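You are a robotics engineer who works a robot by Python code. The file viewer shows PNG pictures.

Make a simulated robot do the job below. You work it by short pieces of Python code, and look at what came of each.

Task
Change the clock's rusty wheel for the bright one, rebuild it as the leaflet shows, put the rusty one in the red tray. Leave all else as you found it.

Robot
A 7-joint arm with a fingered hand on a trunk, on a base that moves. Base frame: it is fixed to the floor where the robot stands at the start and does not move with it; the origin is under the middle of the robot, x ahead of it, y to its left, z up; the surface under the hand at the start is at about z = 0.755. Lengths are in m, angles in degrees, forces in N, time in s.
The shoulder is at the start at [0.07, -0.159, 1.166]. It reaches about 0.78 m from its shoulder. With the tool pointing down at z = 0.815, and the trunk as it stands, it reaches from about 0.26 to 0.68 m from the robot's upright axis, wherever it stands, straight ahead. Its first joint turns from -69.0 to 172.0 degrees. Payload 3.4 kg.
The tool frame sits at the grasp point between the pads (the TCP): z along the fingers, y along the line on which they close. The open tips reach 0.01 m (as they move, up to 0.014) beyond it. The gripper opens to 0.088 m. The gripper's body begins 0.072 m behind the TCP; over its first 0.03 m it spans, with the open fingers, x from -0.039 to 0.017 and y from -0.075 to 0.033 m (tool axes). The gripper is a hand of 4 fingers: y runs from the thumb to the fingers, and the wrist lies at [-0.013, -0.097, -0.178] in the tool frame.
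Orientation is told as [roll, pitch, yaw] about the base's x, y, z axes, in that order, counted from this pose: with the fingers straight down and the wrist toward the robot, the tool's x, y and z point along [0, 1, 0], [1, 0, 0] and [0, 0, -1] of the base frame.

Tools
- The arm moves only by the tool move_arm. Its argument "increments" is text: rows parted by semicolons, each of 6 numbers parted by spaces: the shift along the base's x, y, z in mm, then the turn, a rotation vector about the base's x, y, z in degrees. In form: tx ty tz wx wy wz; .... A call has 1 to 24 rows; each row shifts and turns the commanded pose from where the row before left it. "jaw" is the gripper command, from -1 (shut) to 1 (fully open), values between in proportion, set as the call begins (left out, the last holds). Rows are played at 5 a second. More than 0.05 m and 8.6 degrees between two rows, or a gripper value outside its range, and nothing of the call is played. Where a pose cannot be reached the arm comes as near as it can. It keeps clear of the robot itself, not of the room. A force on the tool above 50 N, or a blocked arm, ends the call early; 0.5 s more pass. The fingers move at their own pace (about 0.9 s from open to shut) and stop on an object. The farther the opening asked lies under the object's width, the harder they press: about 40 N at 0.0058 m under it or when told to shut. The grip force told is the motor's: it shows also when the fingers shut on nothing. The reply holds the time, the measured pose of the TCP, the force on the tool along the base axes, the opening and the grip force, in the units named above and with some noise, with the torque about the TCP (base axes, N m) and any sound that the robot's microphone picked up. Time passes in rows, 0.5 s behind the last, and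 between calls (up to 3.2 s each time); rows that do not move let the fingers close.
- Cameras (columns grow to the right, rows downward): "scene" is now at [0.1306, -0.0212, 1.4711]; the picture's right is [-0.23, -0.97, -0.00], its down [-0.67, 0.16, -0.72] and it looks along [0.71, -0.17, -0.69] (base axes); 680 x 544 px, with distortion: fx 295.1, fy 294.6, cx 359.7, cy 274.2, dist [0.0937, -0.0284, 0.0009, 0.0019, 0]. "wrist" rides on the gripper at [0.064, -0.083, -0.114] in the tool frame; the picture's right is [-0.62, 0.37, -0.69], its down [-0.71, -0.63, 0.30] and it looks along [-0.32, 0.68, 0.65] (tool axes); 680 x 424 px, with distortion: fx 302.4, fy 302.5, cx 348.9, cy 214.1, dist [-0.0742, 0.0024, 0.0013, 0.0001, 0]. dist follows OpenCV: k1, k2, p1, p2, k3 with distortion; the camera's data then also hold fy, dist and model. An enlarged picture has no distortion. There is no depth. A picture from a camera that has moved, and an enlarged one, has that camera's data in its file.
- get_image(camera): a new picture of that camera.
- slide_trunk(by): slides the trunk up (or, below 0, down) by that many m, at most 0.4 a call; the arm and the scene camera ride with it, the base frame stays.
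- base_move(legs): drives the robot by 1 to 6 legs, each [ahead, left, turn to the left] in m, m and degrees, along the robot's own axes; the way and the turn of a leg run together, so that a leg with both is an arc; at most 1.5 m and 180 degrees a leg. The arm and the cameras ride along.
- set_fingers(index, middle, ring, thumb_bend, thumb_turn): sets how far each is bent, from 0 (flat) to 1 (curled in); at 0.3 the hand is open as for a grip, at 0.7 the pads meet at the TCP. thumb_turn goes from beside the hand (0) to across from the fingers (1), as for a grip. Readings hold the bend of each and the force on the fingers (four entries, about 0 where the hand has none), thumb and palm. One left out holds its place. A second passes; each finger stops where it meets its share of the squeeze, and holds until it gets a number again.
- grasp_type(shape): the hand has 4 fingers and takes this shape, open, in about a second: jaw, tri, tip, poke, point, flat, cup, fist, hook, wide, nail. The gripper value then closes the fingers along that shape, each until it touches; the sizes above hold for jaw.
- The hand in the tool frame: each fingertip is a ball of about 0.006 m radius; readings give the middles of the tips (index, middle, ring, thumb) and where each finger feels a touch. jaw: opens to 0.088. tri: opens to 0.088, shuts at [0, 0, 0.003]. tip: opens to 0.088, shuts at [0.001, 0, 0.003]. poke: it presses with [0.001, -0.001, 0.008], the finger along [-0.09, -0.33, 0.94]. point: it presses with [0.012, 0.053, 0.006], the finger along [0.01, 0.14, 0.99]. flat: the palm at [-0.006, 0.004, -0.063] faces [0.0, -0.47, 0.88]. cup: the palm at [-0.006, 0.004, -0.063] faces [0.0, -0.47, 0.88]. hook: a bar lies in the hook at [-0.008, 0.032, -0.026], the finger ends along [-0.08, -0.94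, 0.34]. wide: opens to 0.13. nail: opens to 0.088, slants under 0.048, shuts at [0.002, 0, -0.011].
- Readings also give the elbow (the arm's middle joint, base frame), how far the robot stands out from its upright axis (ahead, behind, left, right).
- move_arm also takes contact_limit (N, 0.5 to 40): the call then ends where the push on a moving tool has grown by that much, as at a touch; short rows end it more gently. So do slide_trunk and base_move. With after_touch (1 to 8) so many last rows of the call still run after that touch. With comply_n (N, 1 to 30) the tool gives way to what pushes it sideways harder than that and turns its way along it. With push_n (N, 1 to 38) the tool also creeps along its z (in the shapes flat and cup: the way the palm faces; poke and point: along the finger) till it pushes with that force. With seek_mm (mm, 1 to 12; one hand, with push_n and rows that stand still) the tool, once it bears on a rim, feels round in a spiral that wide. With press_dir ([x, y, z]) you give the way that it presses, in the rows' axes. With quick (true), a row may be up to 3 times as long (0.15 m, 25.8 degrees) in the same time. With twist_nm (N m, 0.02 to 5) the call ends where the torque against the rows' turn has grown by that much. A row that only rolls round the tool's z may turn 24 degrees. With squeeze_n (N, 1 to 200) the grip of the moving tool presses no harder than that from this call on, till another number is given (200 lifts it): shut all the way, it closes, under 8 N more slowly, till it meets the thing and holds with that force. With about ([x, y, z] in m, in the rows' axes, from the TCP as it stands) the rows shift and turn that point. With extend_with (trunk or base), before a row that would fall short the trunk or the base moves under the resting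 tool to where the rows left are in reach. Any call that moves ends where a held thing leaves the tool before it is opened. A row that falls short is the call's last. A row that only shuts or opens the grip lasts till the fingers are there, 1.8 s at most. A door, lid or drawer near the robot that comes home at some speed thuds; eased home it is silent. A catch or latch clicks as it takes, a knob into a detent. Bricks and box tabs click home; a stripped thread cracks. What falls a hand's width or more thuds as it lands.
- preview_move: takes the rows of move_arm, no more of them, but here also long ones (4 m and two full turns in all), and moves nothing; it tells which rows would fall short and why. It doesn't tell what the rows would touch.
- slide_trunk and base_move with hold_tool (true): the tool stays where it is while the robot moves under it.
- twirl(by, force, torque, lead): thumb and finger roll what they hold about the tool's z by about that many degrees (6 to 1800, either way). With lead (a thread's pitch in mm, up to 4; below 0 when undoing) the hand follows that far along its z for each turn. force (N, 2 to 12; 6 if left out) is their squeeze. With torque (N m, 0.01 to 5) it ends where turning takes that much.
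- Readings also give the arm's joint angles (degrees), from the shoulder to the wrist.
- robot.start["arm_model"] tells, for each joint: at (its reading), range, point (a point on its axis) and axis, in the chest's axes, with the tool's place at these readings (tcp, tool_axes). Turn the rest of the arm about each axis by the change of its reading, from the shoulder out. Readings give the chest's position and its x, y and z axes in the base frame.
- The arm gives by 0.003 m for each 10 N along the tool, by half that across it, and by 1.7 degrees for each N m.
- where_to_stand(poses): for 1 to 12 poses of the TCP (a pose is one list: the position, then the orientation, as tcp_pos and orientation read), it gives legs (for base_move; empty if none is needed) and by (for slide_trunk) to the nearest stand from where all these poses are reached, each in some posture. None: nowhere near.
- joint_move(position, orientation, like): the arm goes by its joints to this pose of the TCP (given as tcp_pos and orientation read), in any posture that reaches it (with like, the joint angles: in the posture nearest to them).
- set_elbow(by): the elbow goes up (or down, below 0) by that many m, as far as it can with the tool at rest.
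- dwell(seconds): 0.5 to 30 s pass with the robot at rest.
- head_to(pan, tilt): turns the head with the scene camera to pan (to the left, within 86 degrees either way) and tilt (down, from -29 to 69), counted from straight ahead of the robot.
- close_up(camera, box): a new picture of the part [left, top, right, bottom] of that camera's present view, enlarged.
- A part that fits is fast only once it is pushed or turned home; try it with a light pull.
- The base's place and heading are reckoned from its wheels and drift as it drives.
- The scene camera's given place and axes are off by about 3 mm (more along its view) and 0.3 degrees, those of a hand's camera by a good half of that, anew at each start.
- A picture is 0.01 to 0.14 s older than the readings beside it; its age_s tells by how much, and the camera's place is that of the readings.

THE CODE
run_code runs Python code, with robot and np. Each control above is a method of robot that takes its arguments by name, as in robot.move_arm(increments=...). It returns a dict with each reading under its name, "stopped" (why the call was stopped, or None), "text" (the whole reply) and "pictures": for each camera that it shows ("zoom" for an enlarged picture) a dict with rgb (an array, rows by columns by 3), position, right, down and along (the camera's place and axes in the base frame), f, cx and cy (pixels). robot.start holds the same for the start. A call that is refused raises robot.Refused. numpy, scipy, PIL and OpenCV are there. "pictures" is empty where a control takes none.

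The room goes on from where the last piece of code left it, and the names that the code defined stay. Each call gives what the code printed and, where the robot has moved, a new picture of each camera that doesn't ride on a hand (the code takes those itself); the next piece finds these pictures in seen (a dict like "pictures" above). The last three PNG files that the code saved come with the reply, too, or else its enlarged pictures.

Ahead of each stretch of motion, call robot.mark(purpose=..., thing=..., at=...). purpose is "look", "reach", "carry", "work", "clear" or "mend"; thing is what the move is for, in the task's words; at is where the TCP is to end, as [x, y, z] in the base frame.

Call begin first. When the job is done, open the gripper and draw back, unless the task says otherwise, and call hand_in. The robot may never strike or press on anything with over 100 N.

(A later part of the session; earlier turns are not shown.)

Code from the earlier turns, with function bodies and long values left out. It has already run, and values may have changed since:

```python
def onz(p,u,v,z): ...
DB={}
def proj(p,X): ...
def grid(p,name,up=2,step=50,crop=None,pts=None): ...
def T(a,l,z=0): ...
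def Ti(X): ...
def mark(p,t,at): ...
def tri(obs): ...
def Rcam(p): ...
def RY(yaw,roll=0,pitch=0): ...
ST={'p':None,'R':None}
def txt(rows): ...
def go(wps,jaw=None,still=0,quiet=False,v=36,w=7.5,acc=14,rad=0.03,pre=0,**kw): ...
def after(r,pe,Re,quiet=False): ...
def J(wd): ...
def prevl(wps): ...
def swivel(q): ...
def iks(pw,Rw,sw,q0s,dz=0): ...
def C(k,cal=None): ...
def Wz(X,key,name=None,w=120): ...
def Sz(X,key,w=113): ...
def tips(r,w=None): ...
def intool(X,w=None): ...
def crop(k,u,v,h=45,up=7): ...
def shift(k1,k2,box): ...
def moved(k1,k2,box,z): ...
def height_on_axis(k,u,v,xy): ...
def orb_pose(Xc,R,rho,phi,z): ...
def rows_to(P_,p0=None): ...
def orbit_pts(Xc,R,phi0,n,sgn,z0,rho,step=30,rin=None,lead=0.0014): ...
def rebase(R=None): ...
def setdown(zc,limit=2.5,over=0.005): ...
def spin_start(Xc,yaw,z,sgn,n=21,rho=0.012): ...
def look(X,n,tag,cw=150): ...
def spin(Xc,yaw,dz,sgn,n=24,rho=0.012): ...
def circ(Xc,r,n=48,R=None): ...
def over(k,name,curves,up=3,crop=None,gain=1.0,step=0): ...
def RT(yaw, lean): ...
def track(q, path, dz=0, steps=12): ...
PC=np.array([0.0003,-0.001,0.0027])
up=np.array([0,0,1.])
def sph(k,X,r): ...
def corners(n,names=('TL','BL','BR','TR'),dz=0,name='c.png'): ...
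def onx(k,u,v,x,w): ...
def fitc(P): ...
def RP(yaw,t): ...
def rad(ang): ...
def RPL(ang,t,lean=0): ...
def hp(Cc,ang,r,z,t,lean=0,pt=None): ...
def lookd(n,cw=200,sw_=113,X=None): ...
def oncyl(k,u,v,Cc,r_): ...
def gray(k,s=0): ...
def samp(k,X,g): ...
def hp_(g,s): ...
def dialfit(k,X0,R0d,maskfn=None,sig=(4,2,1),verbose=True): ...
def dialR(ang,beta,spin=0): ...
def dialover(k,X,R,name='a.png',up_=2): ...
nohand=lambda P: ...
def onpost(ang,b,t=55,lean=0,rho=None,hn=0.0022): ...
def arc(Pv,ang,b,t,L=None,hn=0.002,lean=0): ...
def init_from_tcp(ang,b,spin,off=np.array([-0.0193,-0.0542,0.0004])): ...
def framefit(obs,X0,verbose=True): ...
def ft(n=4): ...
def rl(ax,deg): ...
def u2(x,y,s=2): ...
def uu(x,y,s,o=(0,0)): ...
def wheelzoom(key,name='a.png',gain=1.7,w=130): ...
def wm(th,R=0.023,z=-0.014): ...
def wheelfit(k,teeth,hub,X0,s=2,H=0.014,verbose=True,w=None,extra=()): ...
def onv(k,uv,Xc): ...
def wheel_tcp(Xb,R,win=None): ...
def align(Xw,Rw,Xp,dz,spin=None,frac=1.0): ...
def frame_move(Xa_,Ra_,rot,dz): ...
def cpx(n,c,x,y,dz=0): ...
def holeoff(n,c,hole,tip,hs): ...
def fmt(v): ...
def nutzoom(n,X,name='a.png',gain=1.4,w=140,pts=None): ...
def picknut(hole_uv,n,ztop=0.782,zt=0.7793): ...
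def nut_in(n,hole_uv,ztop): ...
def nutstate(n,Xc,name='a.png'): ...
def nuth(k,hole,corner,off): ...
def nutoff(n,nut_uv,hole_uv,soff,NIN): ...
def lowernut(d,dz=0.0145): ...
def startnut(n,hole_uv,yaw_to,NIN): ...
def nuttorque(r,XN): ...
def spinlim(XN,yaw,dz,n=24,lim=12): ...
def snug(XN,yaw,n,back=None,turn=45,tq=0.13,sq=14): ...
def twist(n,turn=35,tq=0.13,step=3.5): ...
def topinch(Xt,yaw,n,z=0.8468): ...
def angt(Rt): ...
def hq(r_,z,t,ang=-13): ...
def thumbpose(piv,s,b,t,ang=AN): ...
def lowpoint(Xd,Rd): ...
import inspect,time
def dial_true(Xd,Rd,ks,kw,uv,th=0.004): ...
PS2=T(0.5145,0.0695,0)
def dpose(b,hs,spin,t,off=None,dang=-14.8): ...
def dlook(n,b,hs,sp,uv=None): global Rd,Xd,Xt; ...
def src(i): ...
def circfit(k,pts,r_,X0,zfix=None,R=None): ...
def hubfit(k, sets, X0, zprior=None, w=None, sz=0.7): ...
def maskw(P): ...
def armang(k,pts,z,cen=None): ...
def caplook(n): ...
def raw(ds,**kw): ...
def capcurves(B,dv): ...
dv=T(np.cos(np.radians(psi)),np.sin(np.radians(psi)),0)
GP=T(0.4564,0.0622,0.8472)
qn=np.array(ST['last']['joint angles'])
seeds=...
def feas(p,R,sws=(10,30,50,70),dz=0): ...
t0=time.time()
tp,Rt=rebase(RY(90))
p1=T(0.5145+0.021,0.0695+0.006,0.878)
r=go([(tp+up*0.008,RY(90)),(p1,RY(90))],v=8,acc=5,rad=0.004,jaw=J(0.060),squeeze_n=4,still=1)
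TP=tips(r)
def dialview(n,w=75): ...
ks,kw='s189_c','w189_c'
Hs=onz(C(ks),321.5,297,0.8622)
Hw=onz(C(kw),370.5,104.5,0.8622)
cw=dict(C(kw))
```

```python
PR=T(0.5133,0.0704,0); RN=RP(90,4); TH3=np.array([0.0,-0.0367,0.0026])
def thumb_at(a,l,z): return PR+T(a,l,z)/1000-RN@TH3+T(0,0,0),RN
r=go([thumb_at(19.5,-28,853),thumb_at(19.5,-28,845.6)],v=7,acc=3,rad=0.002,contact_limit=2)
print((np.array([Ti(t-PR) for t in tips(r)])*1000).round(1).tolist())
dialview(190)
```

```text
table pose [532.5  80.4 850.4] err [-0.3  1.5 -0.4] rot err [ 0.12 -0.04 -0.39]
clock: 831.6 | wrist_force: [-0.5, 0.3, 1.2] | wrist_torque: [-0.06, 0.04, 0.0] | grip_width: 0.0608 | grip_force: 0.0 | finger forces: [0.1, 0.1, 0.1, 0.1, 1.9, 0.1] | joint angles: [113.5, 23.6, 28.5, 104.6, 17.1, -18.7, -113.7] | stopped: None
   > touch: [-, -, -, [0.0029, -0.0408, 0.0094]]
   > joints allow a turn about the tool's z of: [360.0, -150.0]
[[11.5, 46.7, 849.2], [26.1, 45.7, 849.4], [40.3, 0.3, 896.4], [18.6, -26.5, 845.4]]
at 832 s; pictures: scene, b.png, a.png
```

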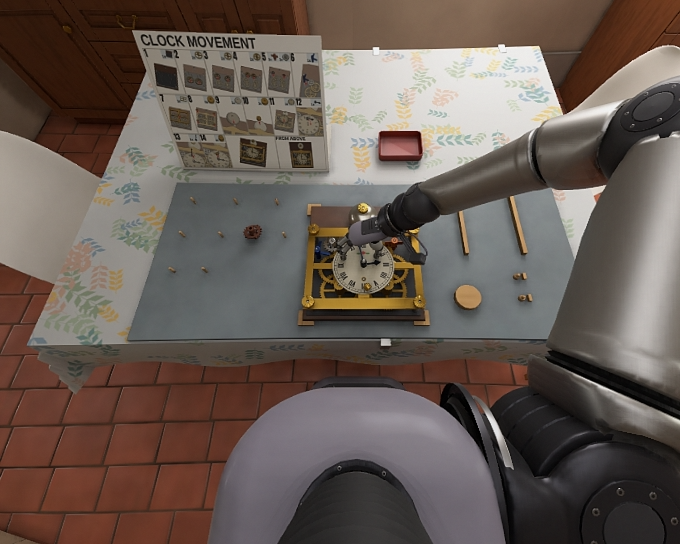

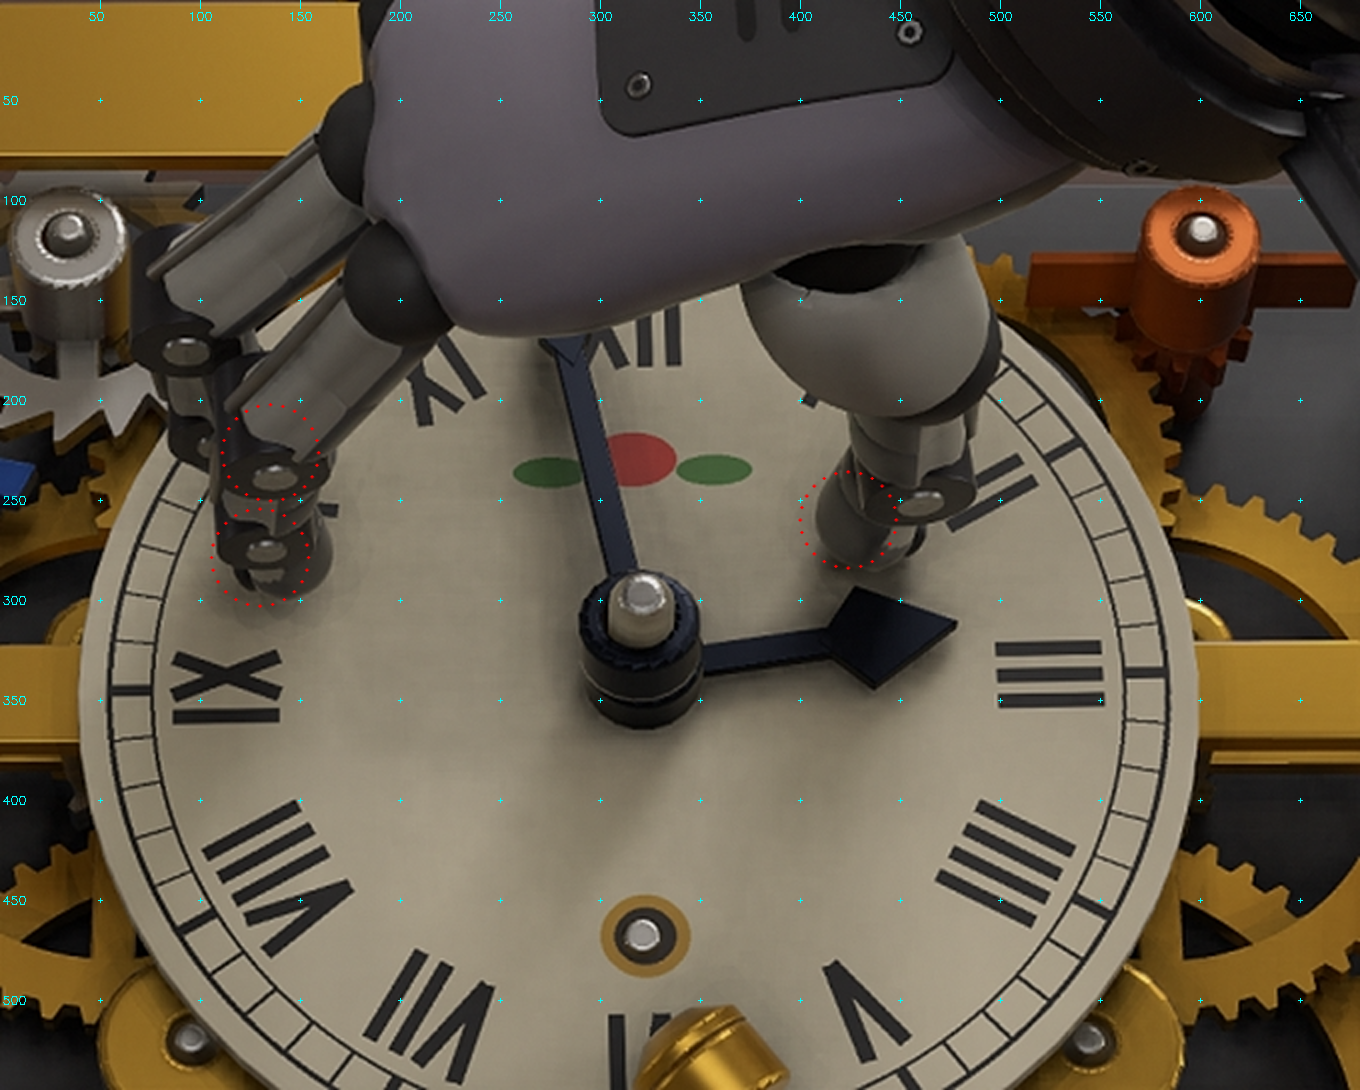

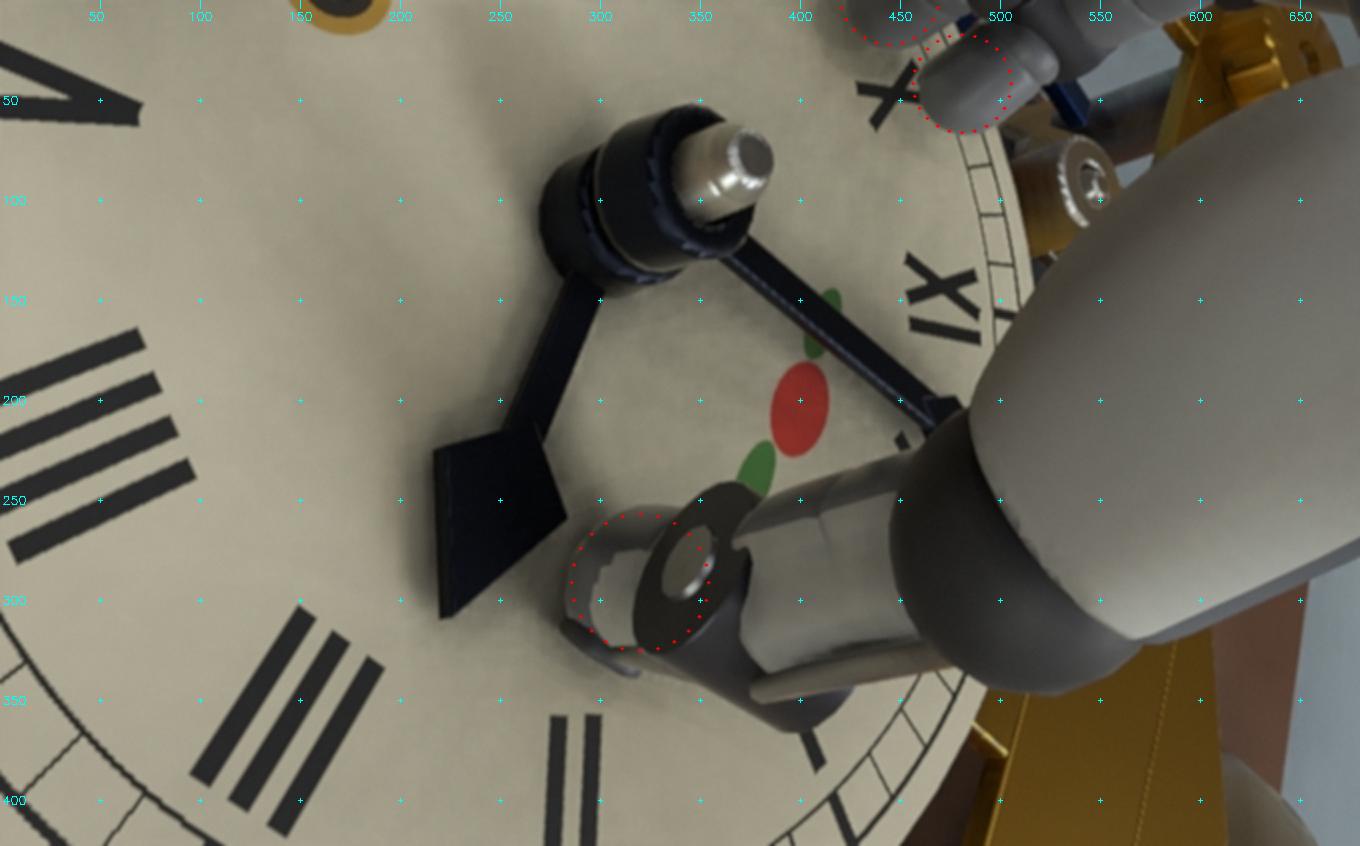

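```python
p0=ST['p'].copy()
r=go([(p0+T(-0.001,0.0005,0.0017),None),(p0+T(-0.0062,0.0005,0.0017),None)],v=1.6,acc=1.6,rad=0.0005,contact_limit=3)
print((np.array([Ti(t-PR) for t in tips(r)])*1000).round(1).tolist(),r.get('touch'))
dialview(191)
```

```text
table pose [527.7  78.6 851. ] err [ 1.1 -0.7 -1.5] rot err [ 0.19 -0.04 -0.36]
clock: 833.1 | wrist_force: [-0.1, -0.2, 0.6] | wrist_torque: [0.01, -0.04, 0.02] | grip_width: 0.0608 | grip_force: 0.1 | finger forces: [0.0, 0.1, 0.0, 0.1, 0.0, 0.0] | joint angles: [114.0, 24.1, 28.5, 106.1, 17.0, -17.7, -113.7] | stopped: None
   > joints allow a turn about the tool's z of: [360.0, -150.0]
[[6.7, 45.0, 849.9], [21.3, 43.9, 850.0], [35.6, -1.5, 897.0], [13.8, -28.2, 845.9]] None
at 833 s; pictures: scene, b.png, a.png
```

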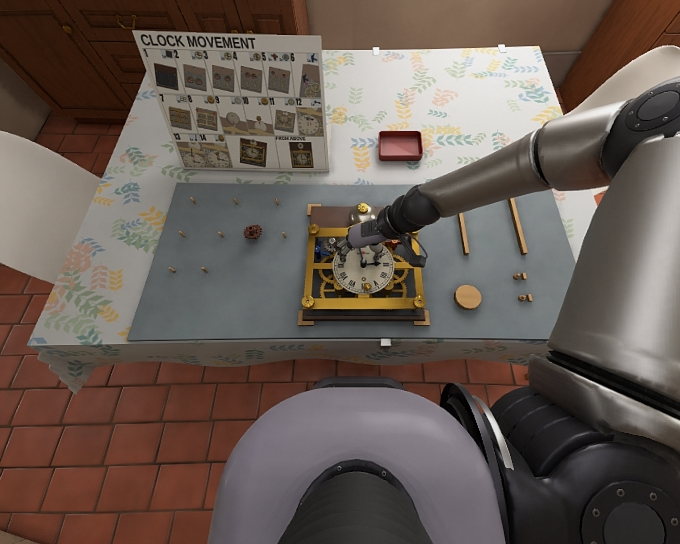

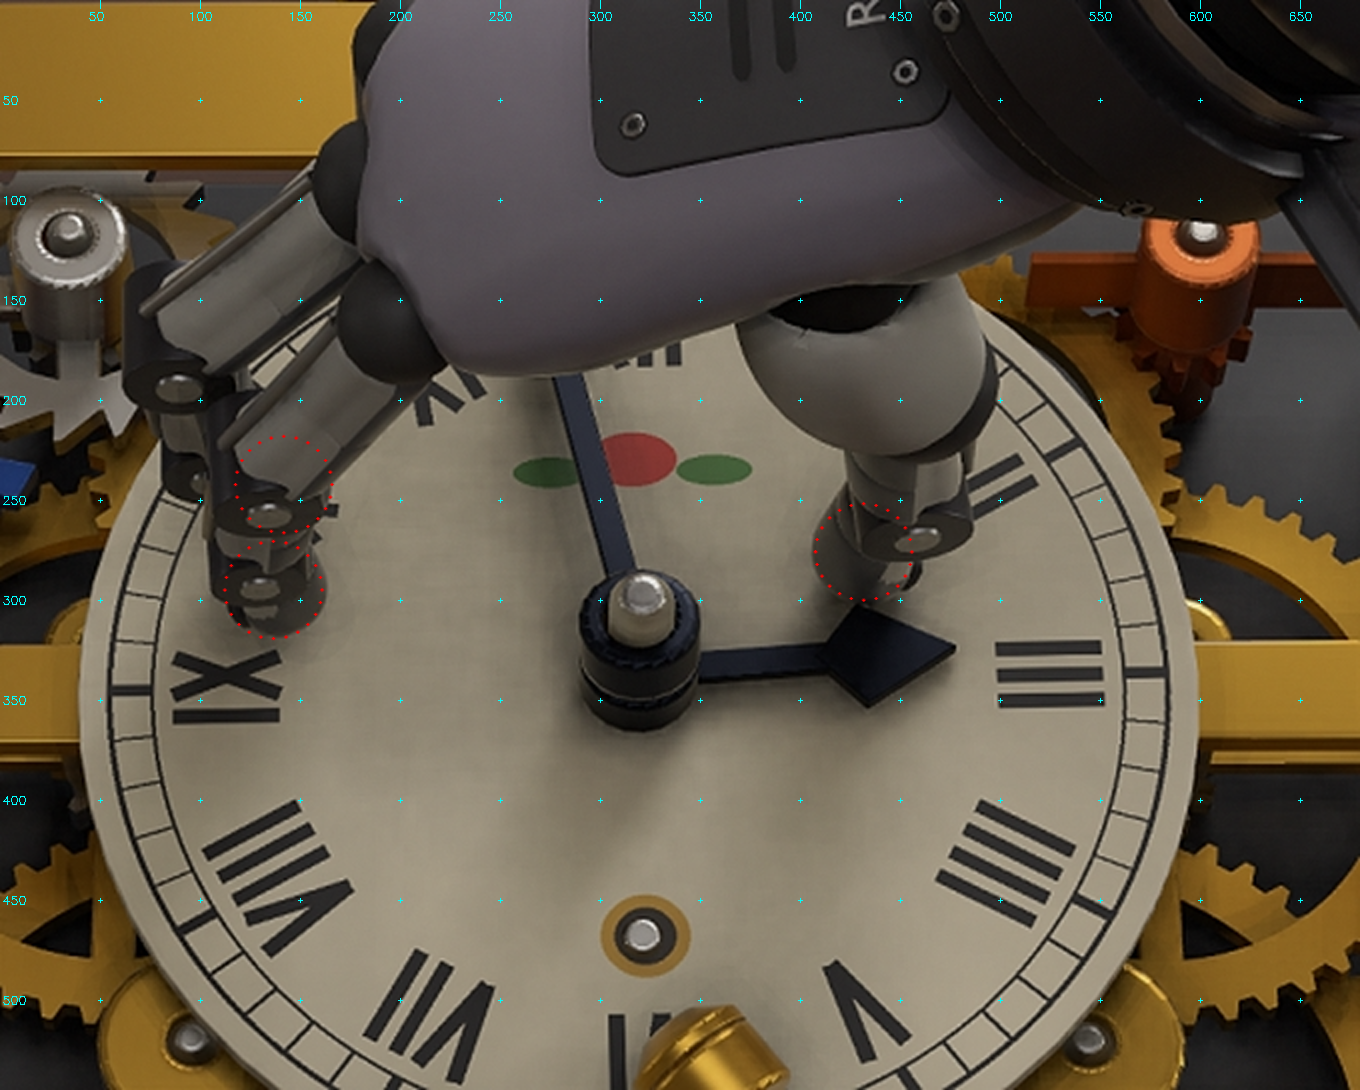

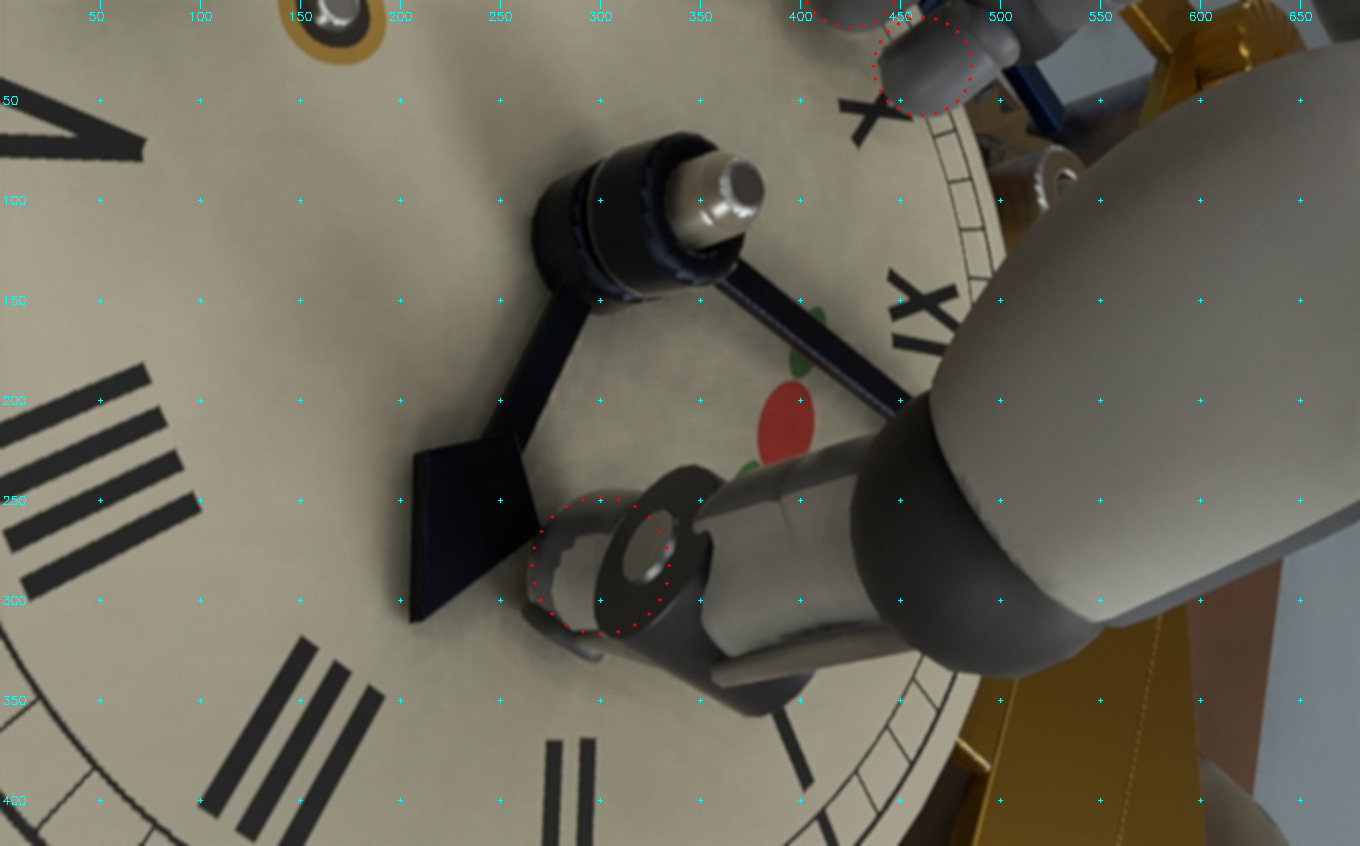

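```python
p0=ST['p'].copy()
r=go([(p0+T(-0.0023,0,0),None)],v=1.2,acc=1.2,contact_limit=3,quiet=True)
Sz(PS2+T(0.012,0,0.85),'s192_c',w=75); grid(DB['s192_c'],'c.png',up=4,step=20,crop=(260,260,580,380))
MF=np.array([-0.0066,0.0356,0.0036]); RN0=RY(90)
def mid_at(a,l,z): return PR+T(a,l,z)/1000-RN0@MF,RN0
mark('mend','minute hand',mid_at(35.5,8.2,848.5)[0])
r=go([(ST['p']+T(0.006,0,0.004),RP(90,3)),mid_at(34,30,850),mid_at(35.5,21,848.5)],v=7,acc=3,rad=0.003,quiet=True)
r=go([mid_at(35.5,11,848.5)],v=2,acc=2,contact_limit=3)
print((np.array([Ti(t-PR) for t in tips(r)])*1000).round(1).tolist(),r.get('touch'))
dialview(193)
```

```text
table pose [542.2  45.5 849.6] err [ 0.  -0.3 -2.5] rot err [ 0.23 -0.28 -0.26]
clock: 837.4 | wrist_force: [0.0, -0.4, -0.2] | wrist_torque: [0.0, -0.01, 0.01] | grip_width: 0.0608 | grip_force: 0.1 | finger forces: [0.0, 0.0, 0.0, 0.1, 0.0, 0.0] | joint angles: [116.7, 23.2, 23.7, 103.5, 15.0, -21.5, -112.0] | stopped: None
   > joints allow a turn about the tool's z of: [360.0, -150.0]
[[21.1, 11.7, 845.9], [35.7, 10.7, 846.2], [49.9, -31.4, 896.2], [28.4, -61.6, 847.0]] None
at 837 s; pictures: scene, c.png, b.png, a.png
```

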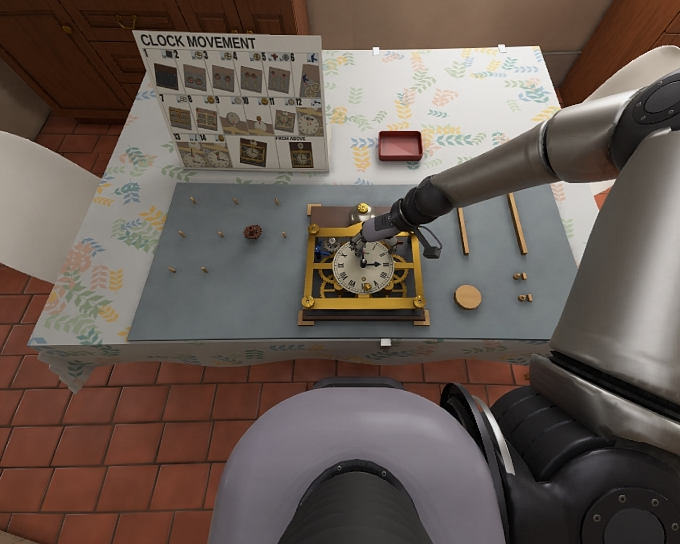

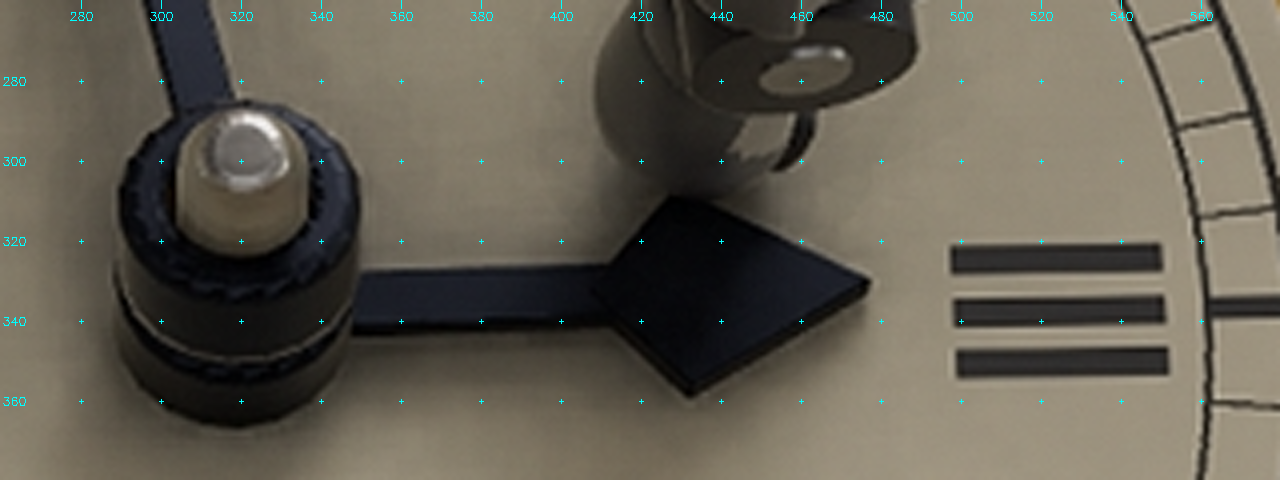

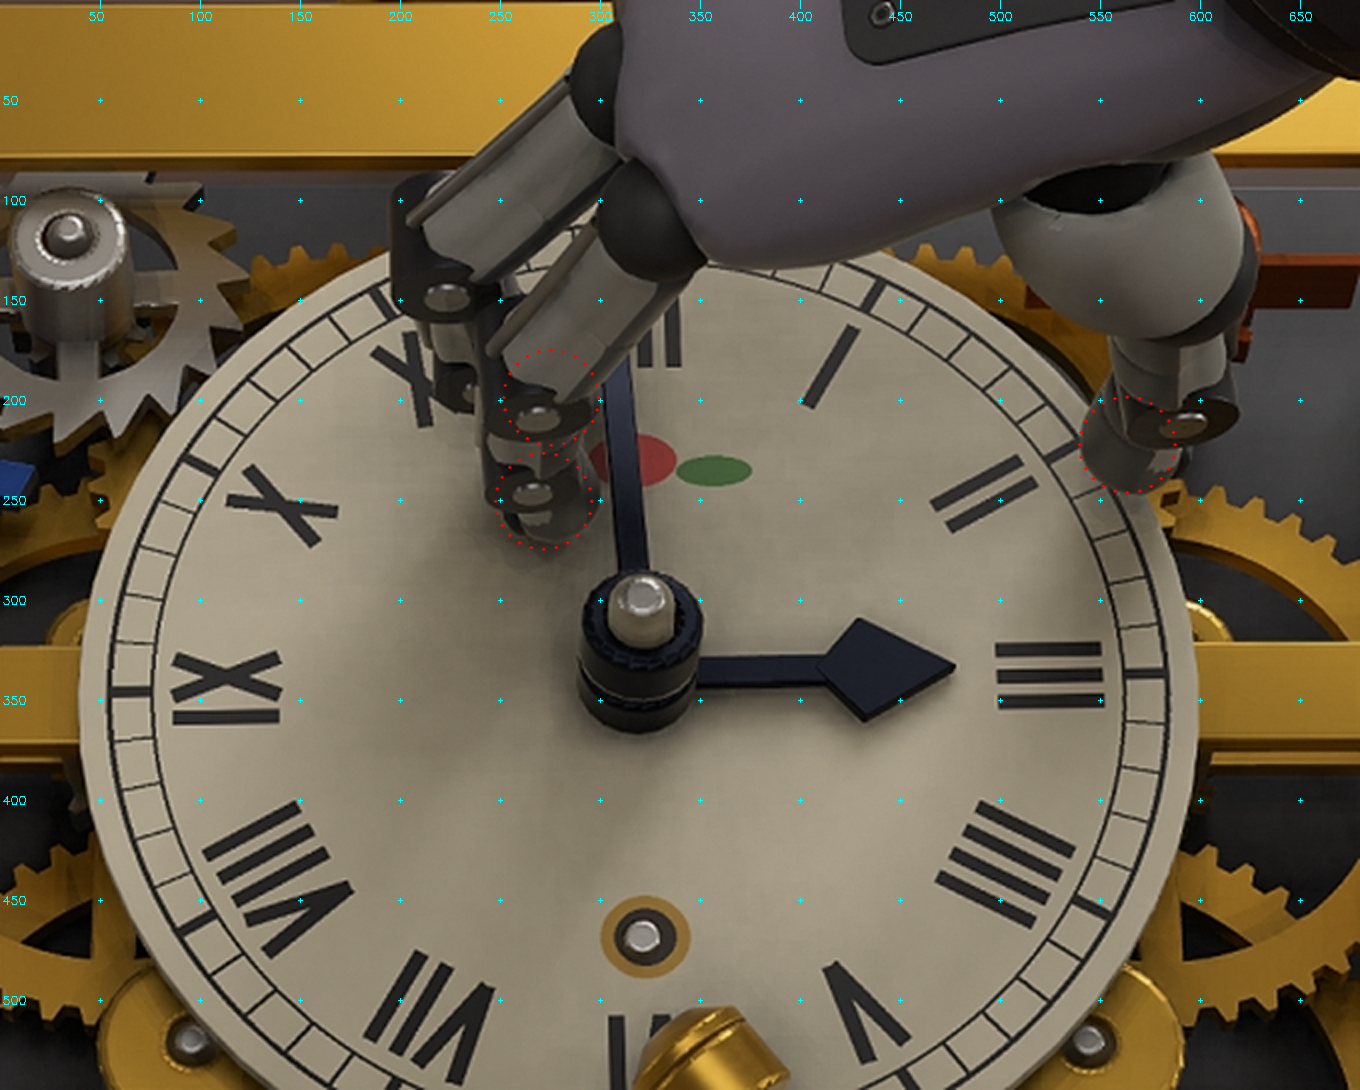

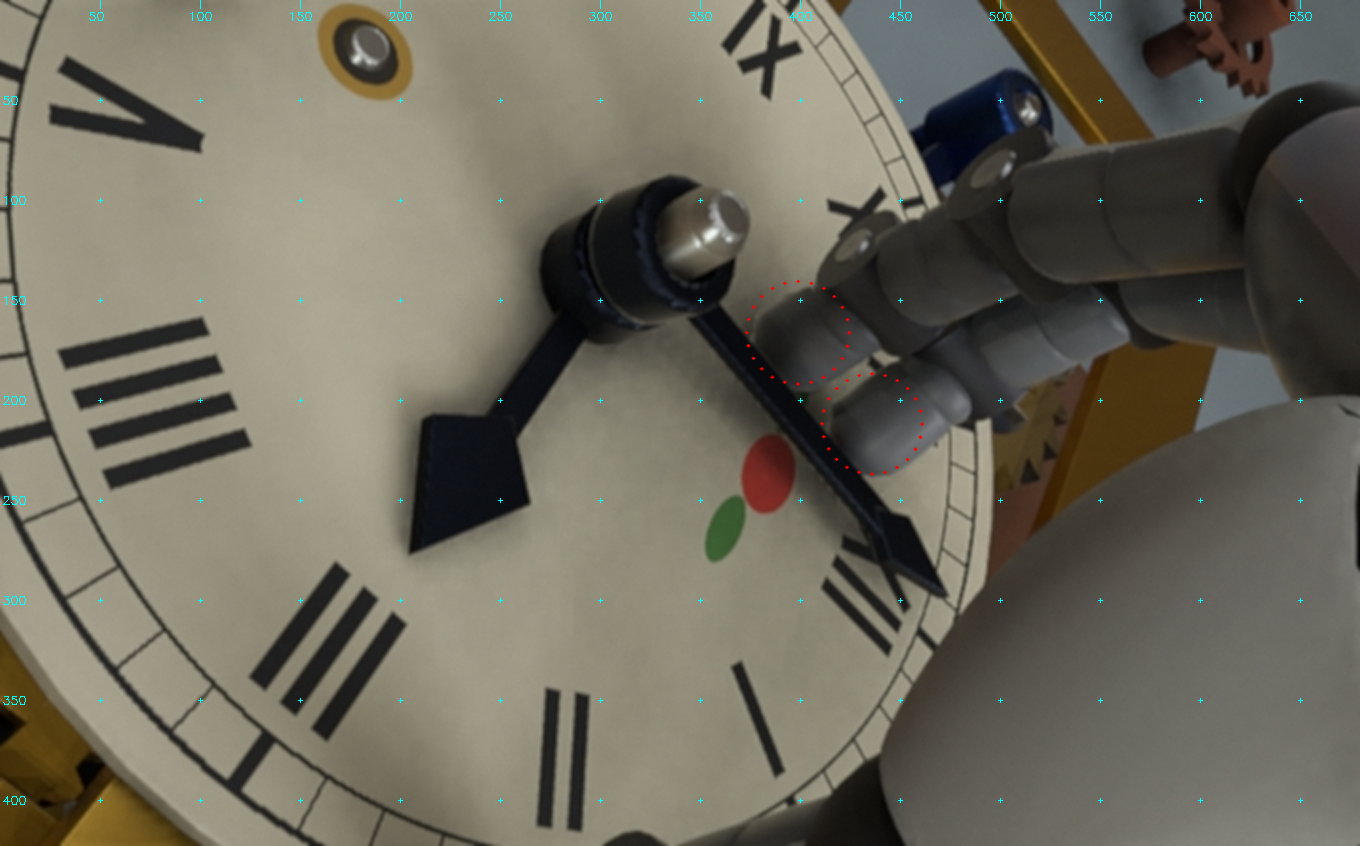

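```python
r=go([(ST['p']+T(0,-0.0021,0),None)],v=1.2,acc=1.2,contact_limit=3,quiet=True)
dialview(194)
print('PC',PC)
PCc=np.array([0.0008,0.0,0.003])
RPK=RT(131,40); pk=GP-RPK@PCc
pre=[(ST['p']+T(0,0.006,0.035),RY(95)),(pk+up*0.045,RPK),(pk,RPK),(pk+up*0.035,RPK)]
for yawf in (131,120,105,90):
    RF=RT(yawf,-50); pf=PS2+up*0.8598-RF@PCc
    full=pre+[(T(0.49,0.066,0.895),RT((131+yawf)/2,-5)),(pf+up*0.02,RF),(pf,RF)]
    print(yawf,prevl(full))
    for o in track(np.array(ST['last']['joint angles']),full)[(0 if yawf==131 else 4):]: print('   ',o)
```

```text
PC [ 0.0003 -0.001   0.0027]
131 every row is in reach
    (array([ 123.,   21.,   23.,  104.,   14.,  -28., -110.]), np.float64(0.0), 31)
    (array([110.,  -6.,  21.,  78.,   5., -81., -99.]), np.float64(0.0), 19)
    (array([ 102.,   -7.,   20.,   72.,    4.,  -79., -100.]), np.float64(0.0), 19)
    (array([109.,  -6.,  21.,  77.,   5., -81., -99.]), np.float64(0.0), 19)
    (array([ 123.,   18.,   27.,  107.,   -0.,  -41., -126.]), np.float64(0.0), 34)
    (array([  99.,   56.,   47.,  119.,  -11.,  -17., -168.]), np.float64(0.0), 66)
    (array([  93.,   55.,   49.,  116.,  -10.,  -17., -171.]), np.float64(0.0), 67)
120 every row is in reach
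    (array([ 124.,   20.,   27.,  109.,    2.,  -37., -124.]), np.float64(0.0), 34)
    (array([  96.,   59.,   48.,  125.,  -17.,   -3., -159.]), np.float64(0.0), 69)
    (array([  89.,   58.,   52.,  123.,  -18.,   -3., -161.]), np.float64(0.0), 71)
105 every row is in reach
    (array([ 125.,   21.,   26.,  112.,    4.,  -31., -121.]), np.float64(0.0), 34)
    (array([  99.,   54.,   42.,  132.,  -25.,   20., -141.]), np.float64(0.0), 67)
    (array([  93.,   54.,   44.,  130.,  -29.,   20., -140.]), np.float64(0.0), 68)
90 every row is in reach
    (array([ 126.,   23.,   25.,  115.,    7.,  -26., -118.]), np.float64(0.0), 35)
    (array([ 103.,   42.,   35.,  137.,  -21.,   46., -129.]), np.float64(0.0), 60)
    (array([  99.,   42.,   35.,  134.,  -25.,   46., -128.]), np.float64(0.0), 60)
at 839 s; pictures: scene, b.png, a.png
```

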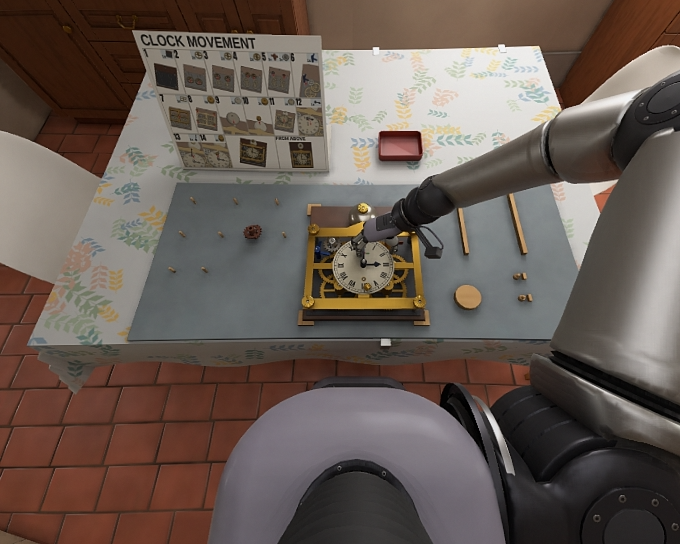

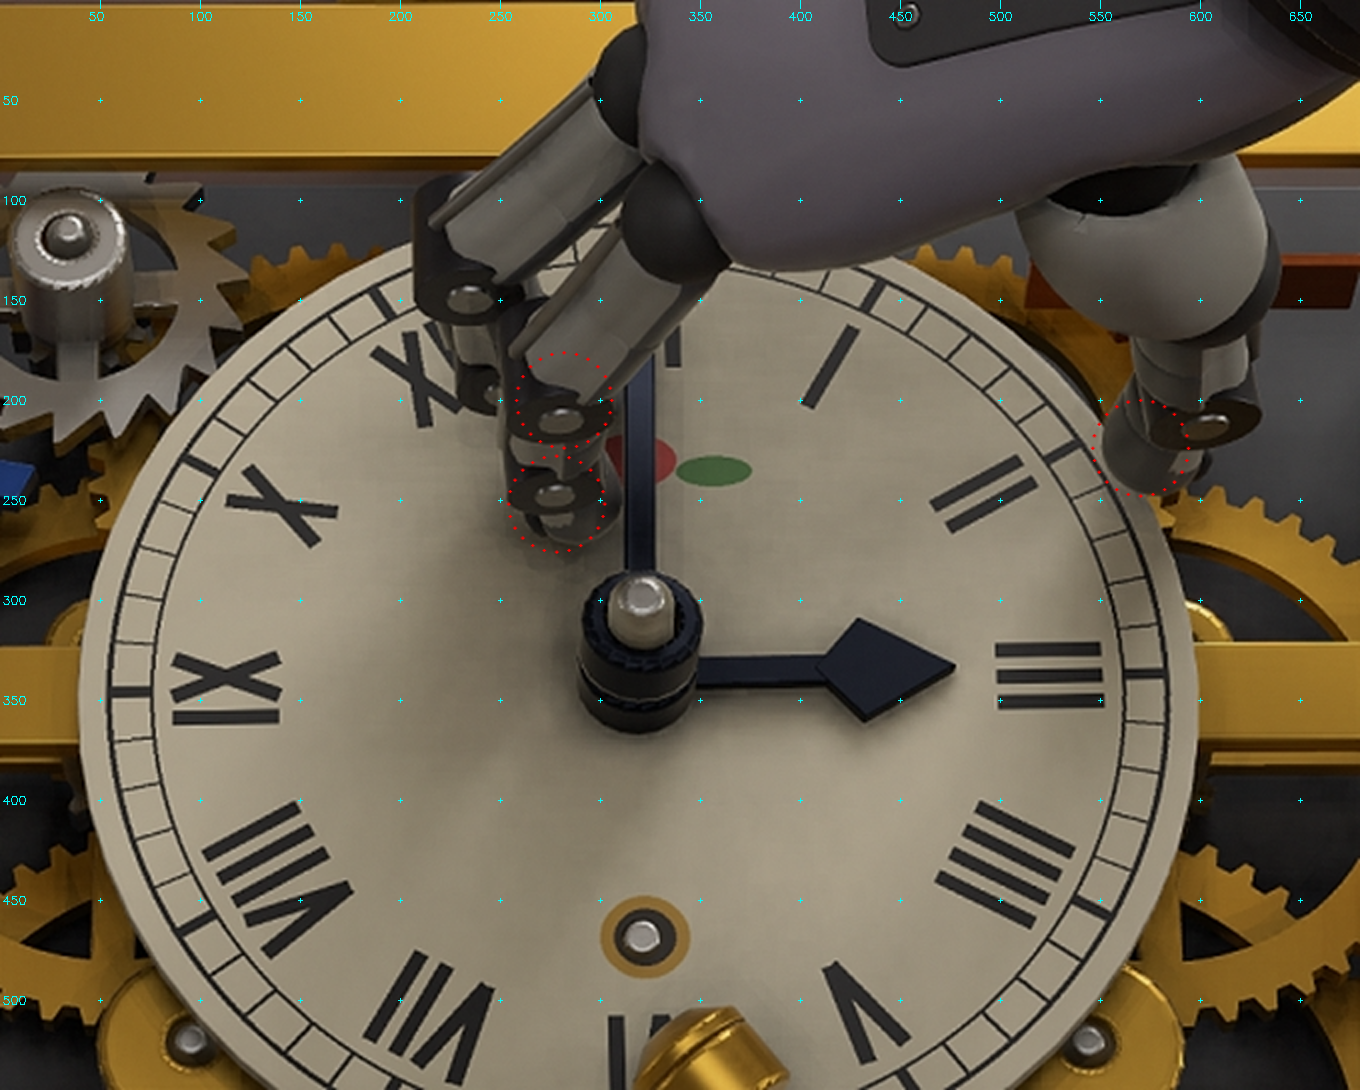

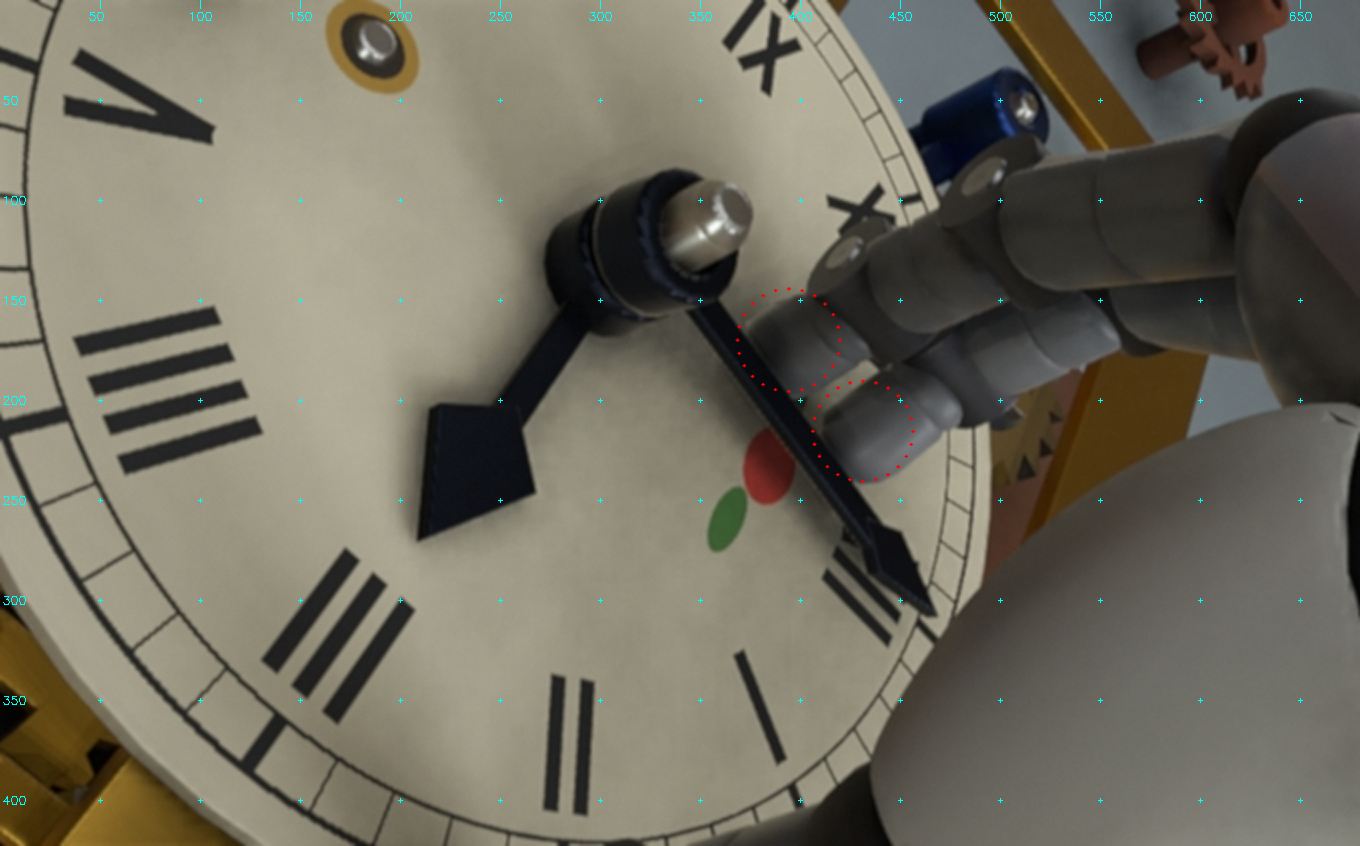

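```python
p0=ST['p'].copy()
mark('mend','cap',pk)
r=go([(p0+T(0,0.005,0.001),None),(p0+T(0,0.007,0.03),None),(T(0.51,0.058,0.897),RT(108,15))],v=14,acc=5,rad=0.005,quiet=True)
r=robot.grasp_type(shape='tip'); after(r,ST['p'],ST['R'],quiet=True); print(r['fingertips'],r['bend'])
PCc=np.array([0.0005,-0.0005,0.003]); pk=GP-RPK@PCc
r=go([(pk+up*0.04,RPK),(pk+up*0.021,RPK)],v=14,acc=5,w=6,rad=0.015,jaw=J(0.032),still=1); print(r['fingertips'],r['elbow'])
def capview(n,X,B=None,dv_=None,w=110):
    DB['w%d'%n]=ST['w']; TP=tips(ST['last'])[[0,3]]
    Sz(X,'s%d_k'%n,w=57); Wz(X,'w%d_k'%n,w=w)
    for k,nm in (('w%d_k'%n,'a.png'),('s%d_k'%n,'b.png')):
        cv=[circ(t,0.006,24,Rcam(DB[k])) for t in TP]+([] if B is None else capcurves(B,dv_))
        over(k,nm,cv,up=2,gain=1.3,step=50)
def capcurves(B,dv):
    e1=np.cross(up,dv) if abs(dv[2])<0.9 else np.cross([0,1.,0],dv); e1=e1/np.linalg.norm(e1); Rc=np.c_[e1,np.cross(dv,e1),dv]
    return [circ(B+dv*h,r_,40,Rc) for h,r_ in ((0.0005,0.0078),(0,0.0043),(0.0088,0.0078),(0.0130,0.0039))]
B0=T(0.4522,0.0586,0.8472)
capview(195,GP+up*0.008,B0,dv,w=130)
```

```text
[[-0.0005, 0.0494, 0.0013], [-0.0077, -0.0035, -0.0352], [-0.0212, -0.0062, -0.0466], [0.0004, -0.0503, 0.0007]] [0.3, 0.9, 0.95, 0.2, 1.0]
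table pose [456.7  63.7 869. ] err [-1.1 -0.4 -1.2] rot err [ 0.13 -0.05 -0.6 ]
clock: 844.5 | wrist_force: [0.0, -0.9, 0.7] | wrist_torque: [-0.01, -0.02, 0.01] | grip_width: 0.0317 | grip_force: 0.1 | finger forces: [0.0, 0.1, 0.1, 0.0, 0.1, 0.1] | joint angles: [106.1, -6.0, 20.5, 75.2, 4.5, -79.5, -99.8] | stopped: None
   > joints allow a turn about the tool's z of: [60.0, -60.0]
[[-0.0001, 0.0215, 0.0041], [-0.0078, -0.0025, -0.039], [-0.0211, -0.0061, -0.0463], [-0.0003, -0.0241, 0.0022]] [0.4379, -0.1211, 1.2171]
at 844 s; pictures: scene, a.png, b.png
```

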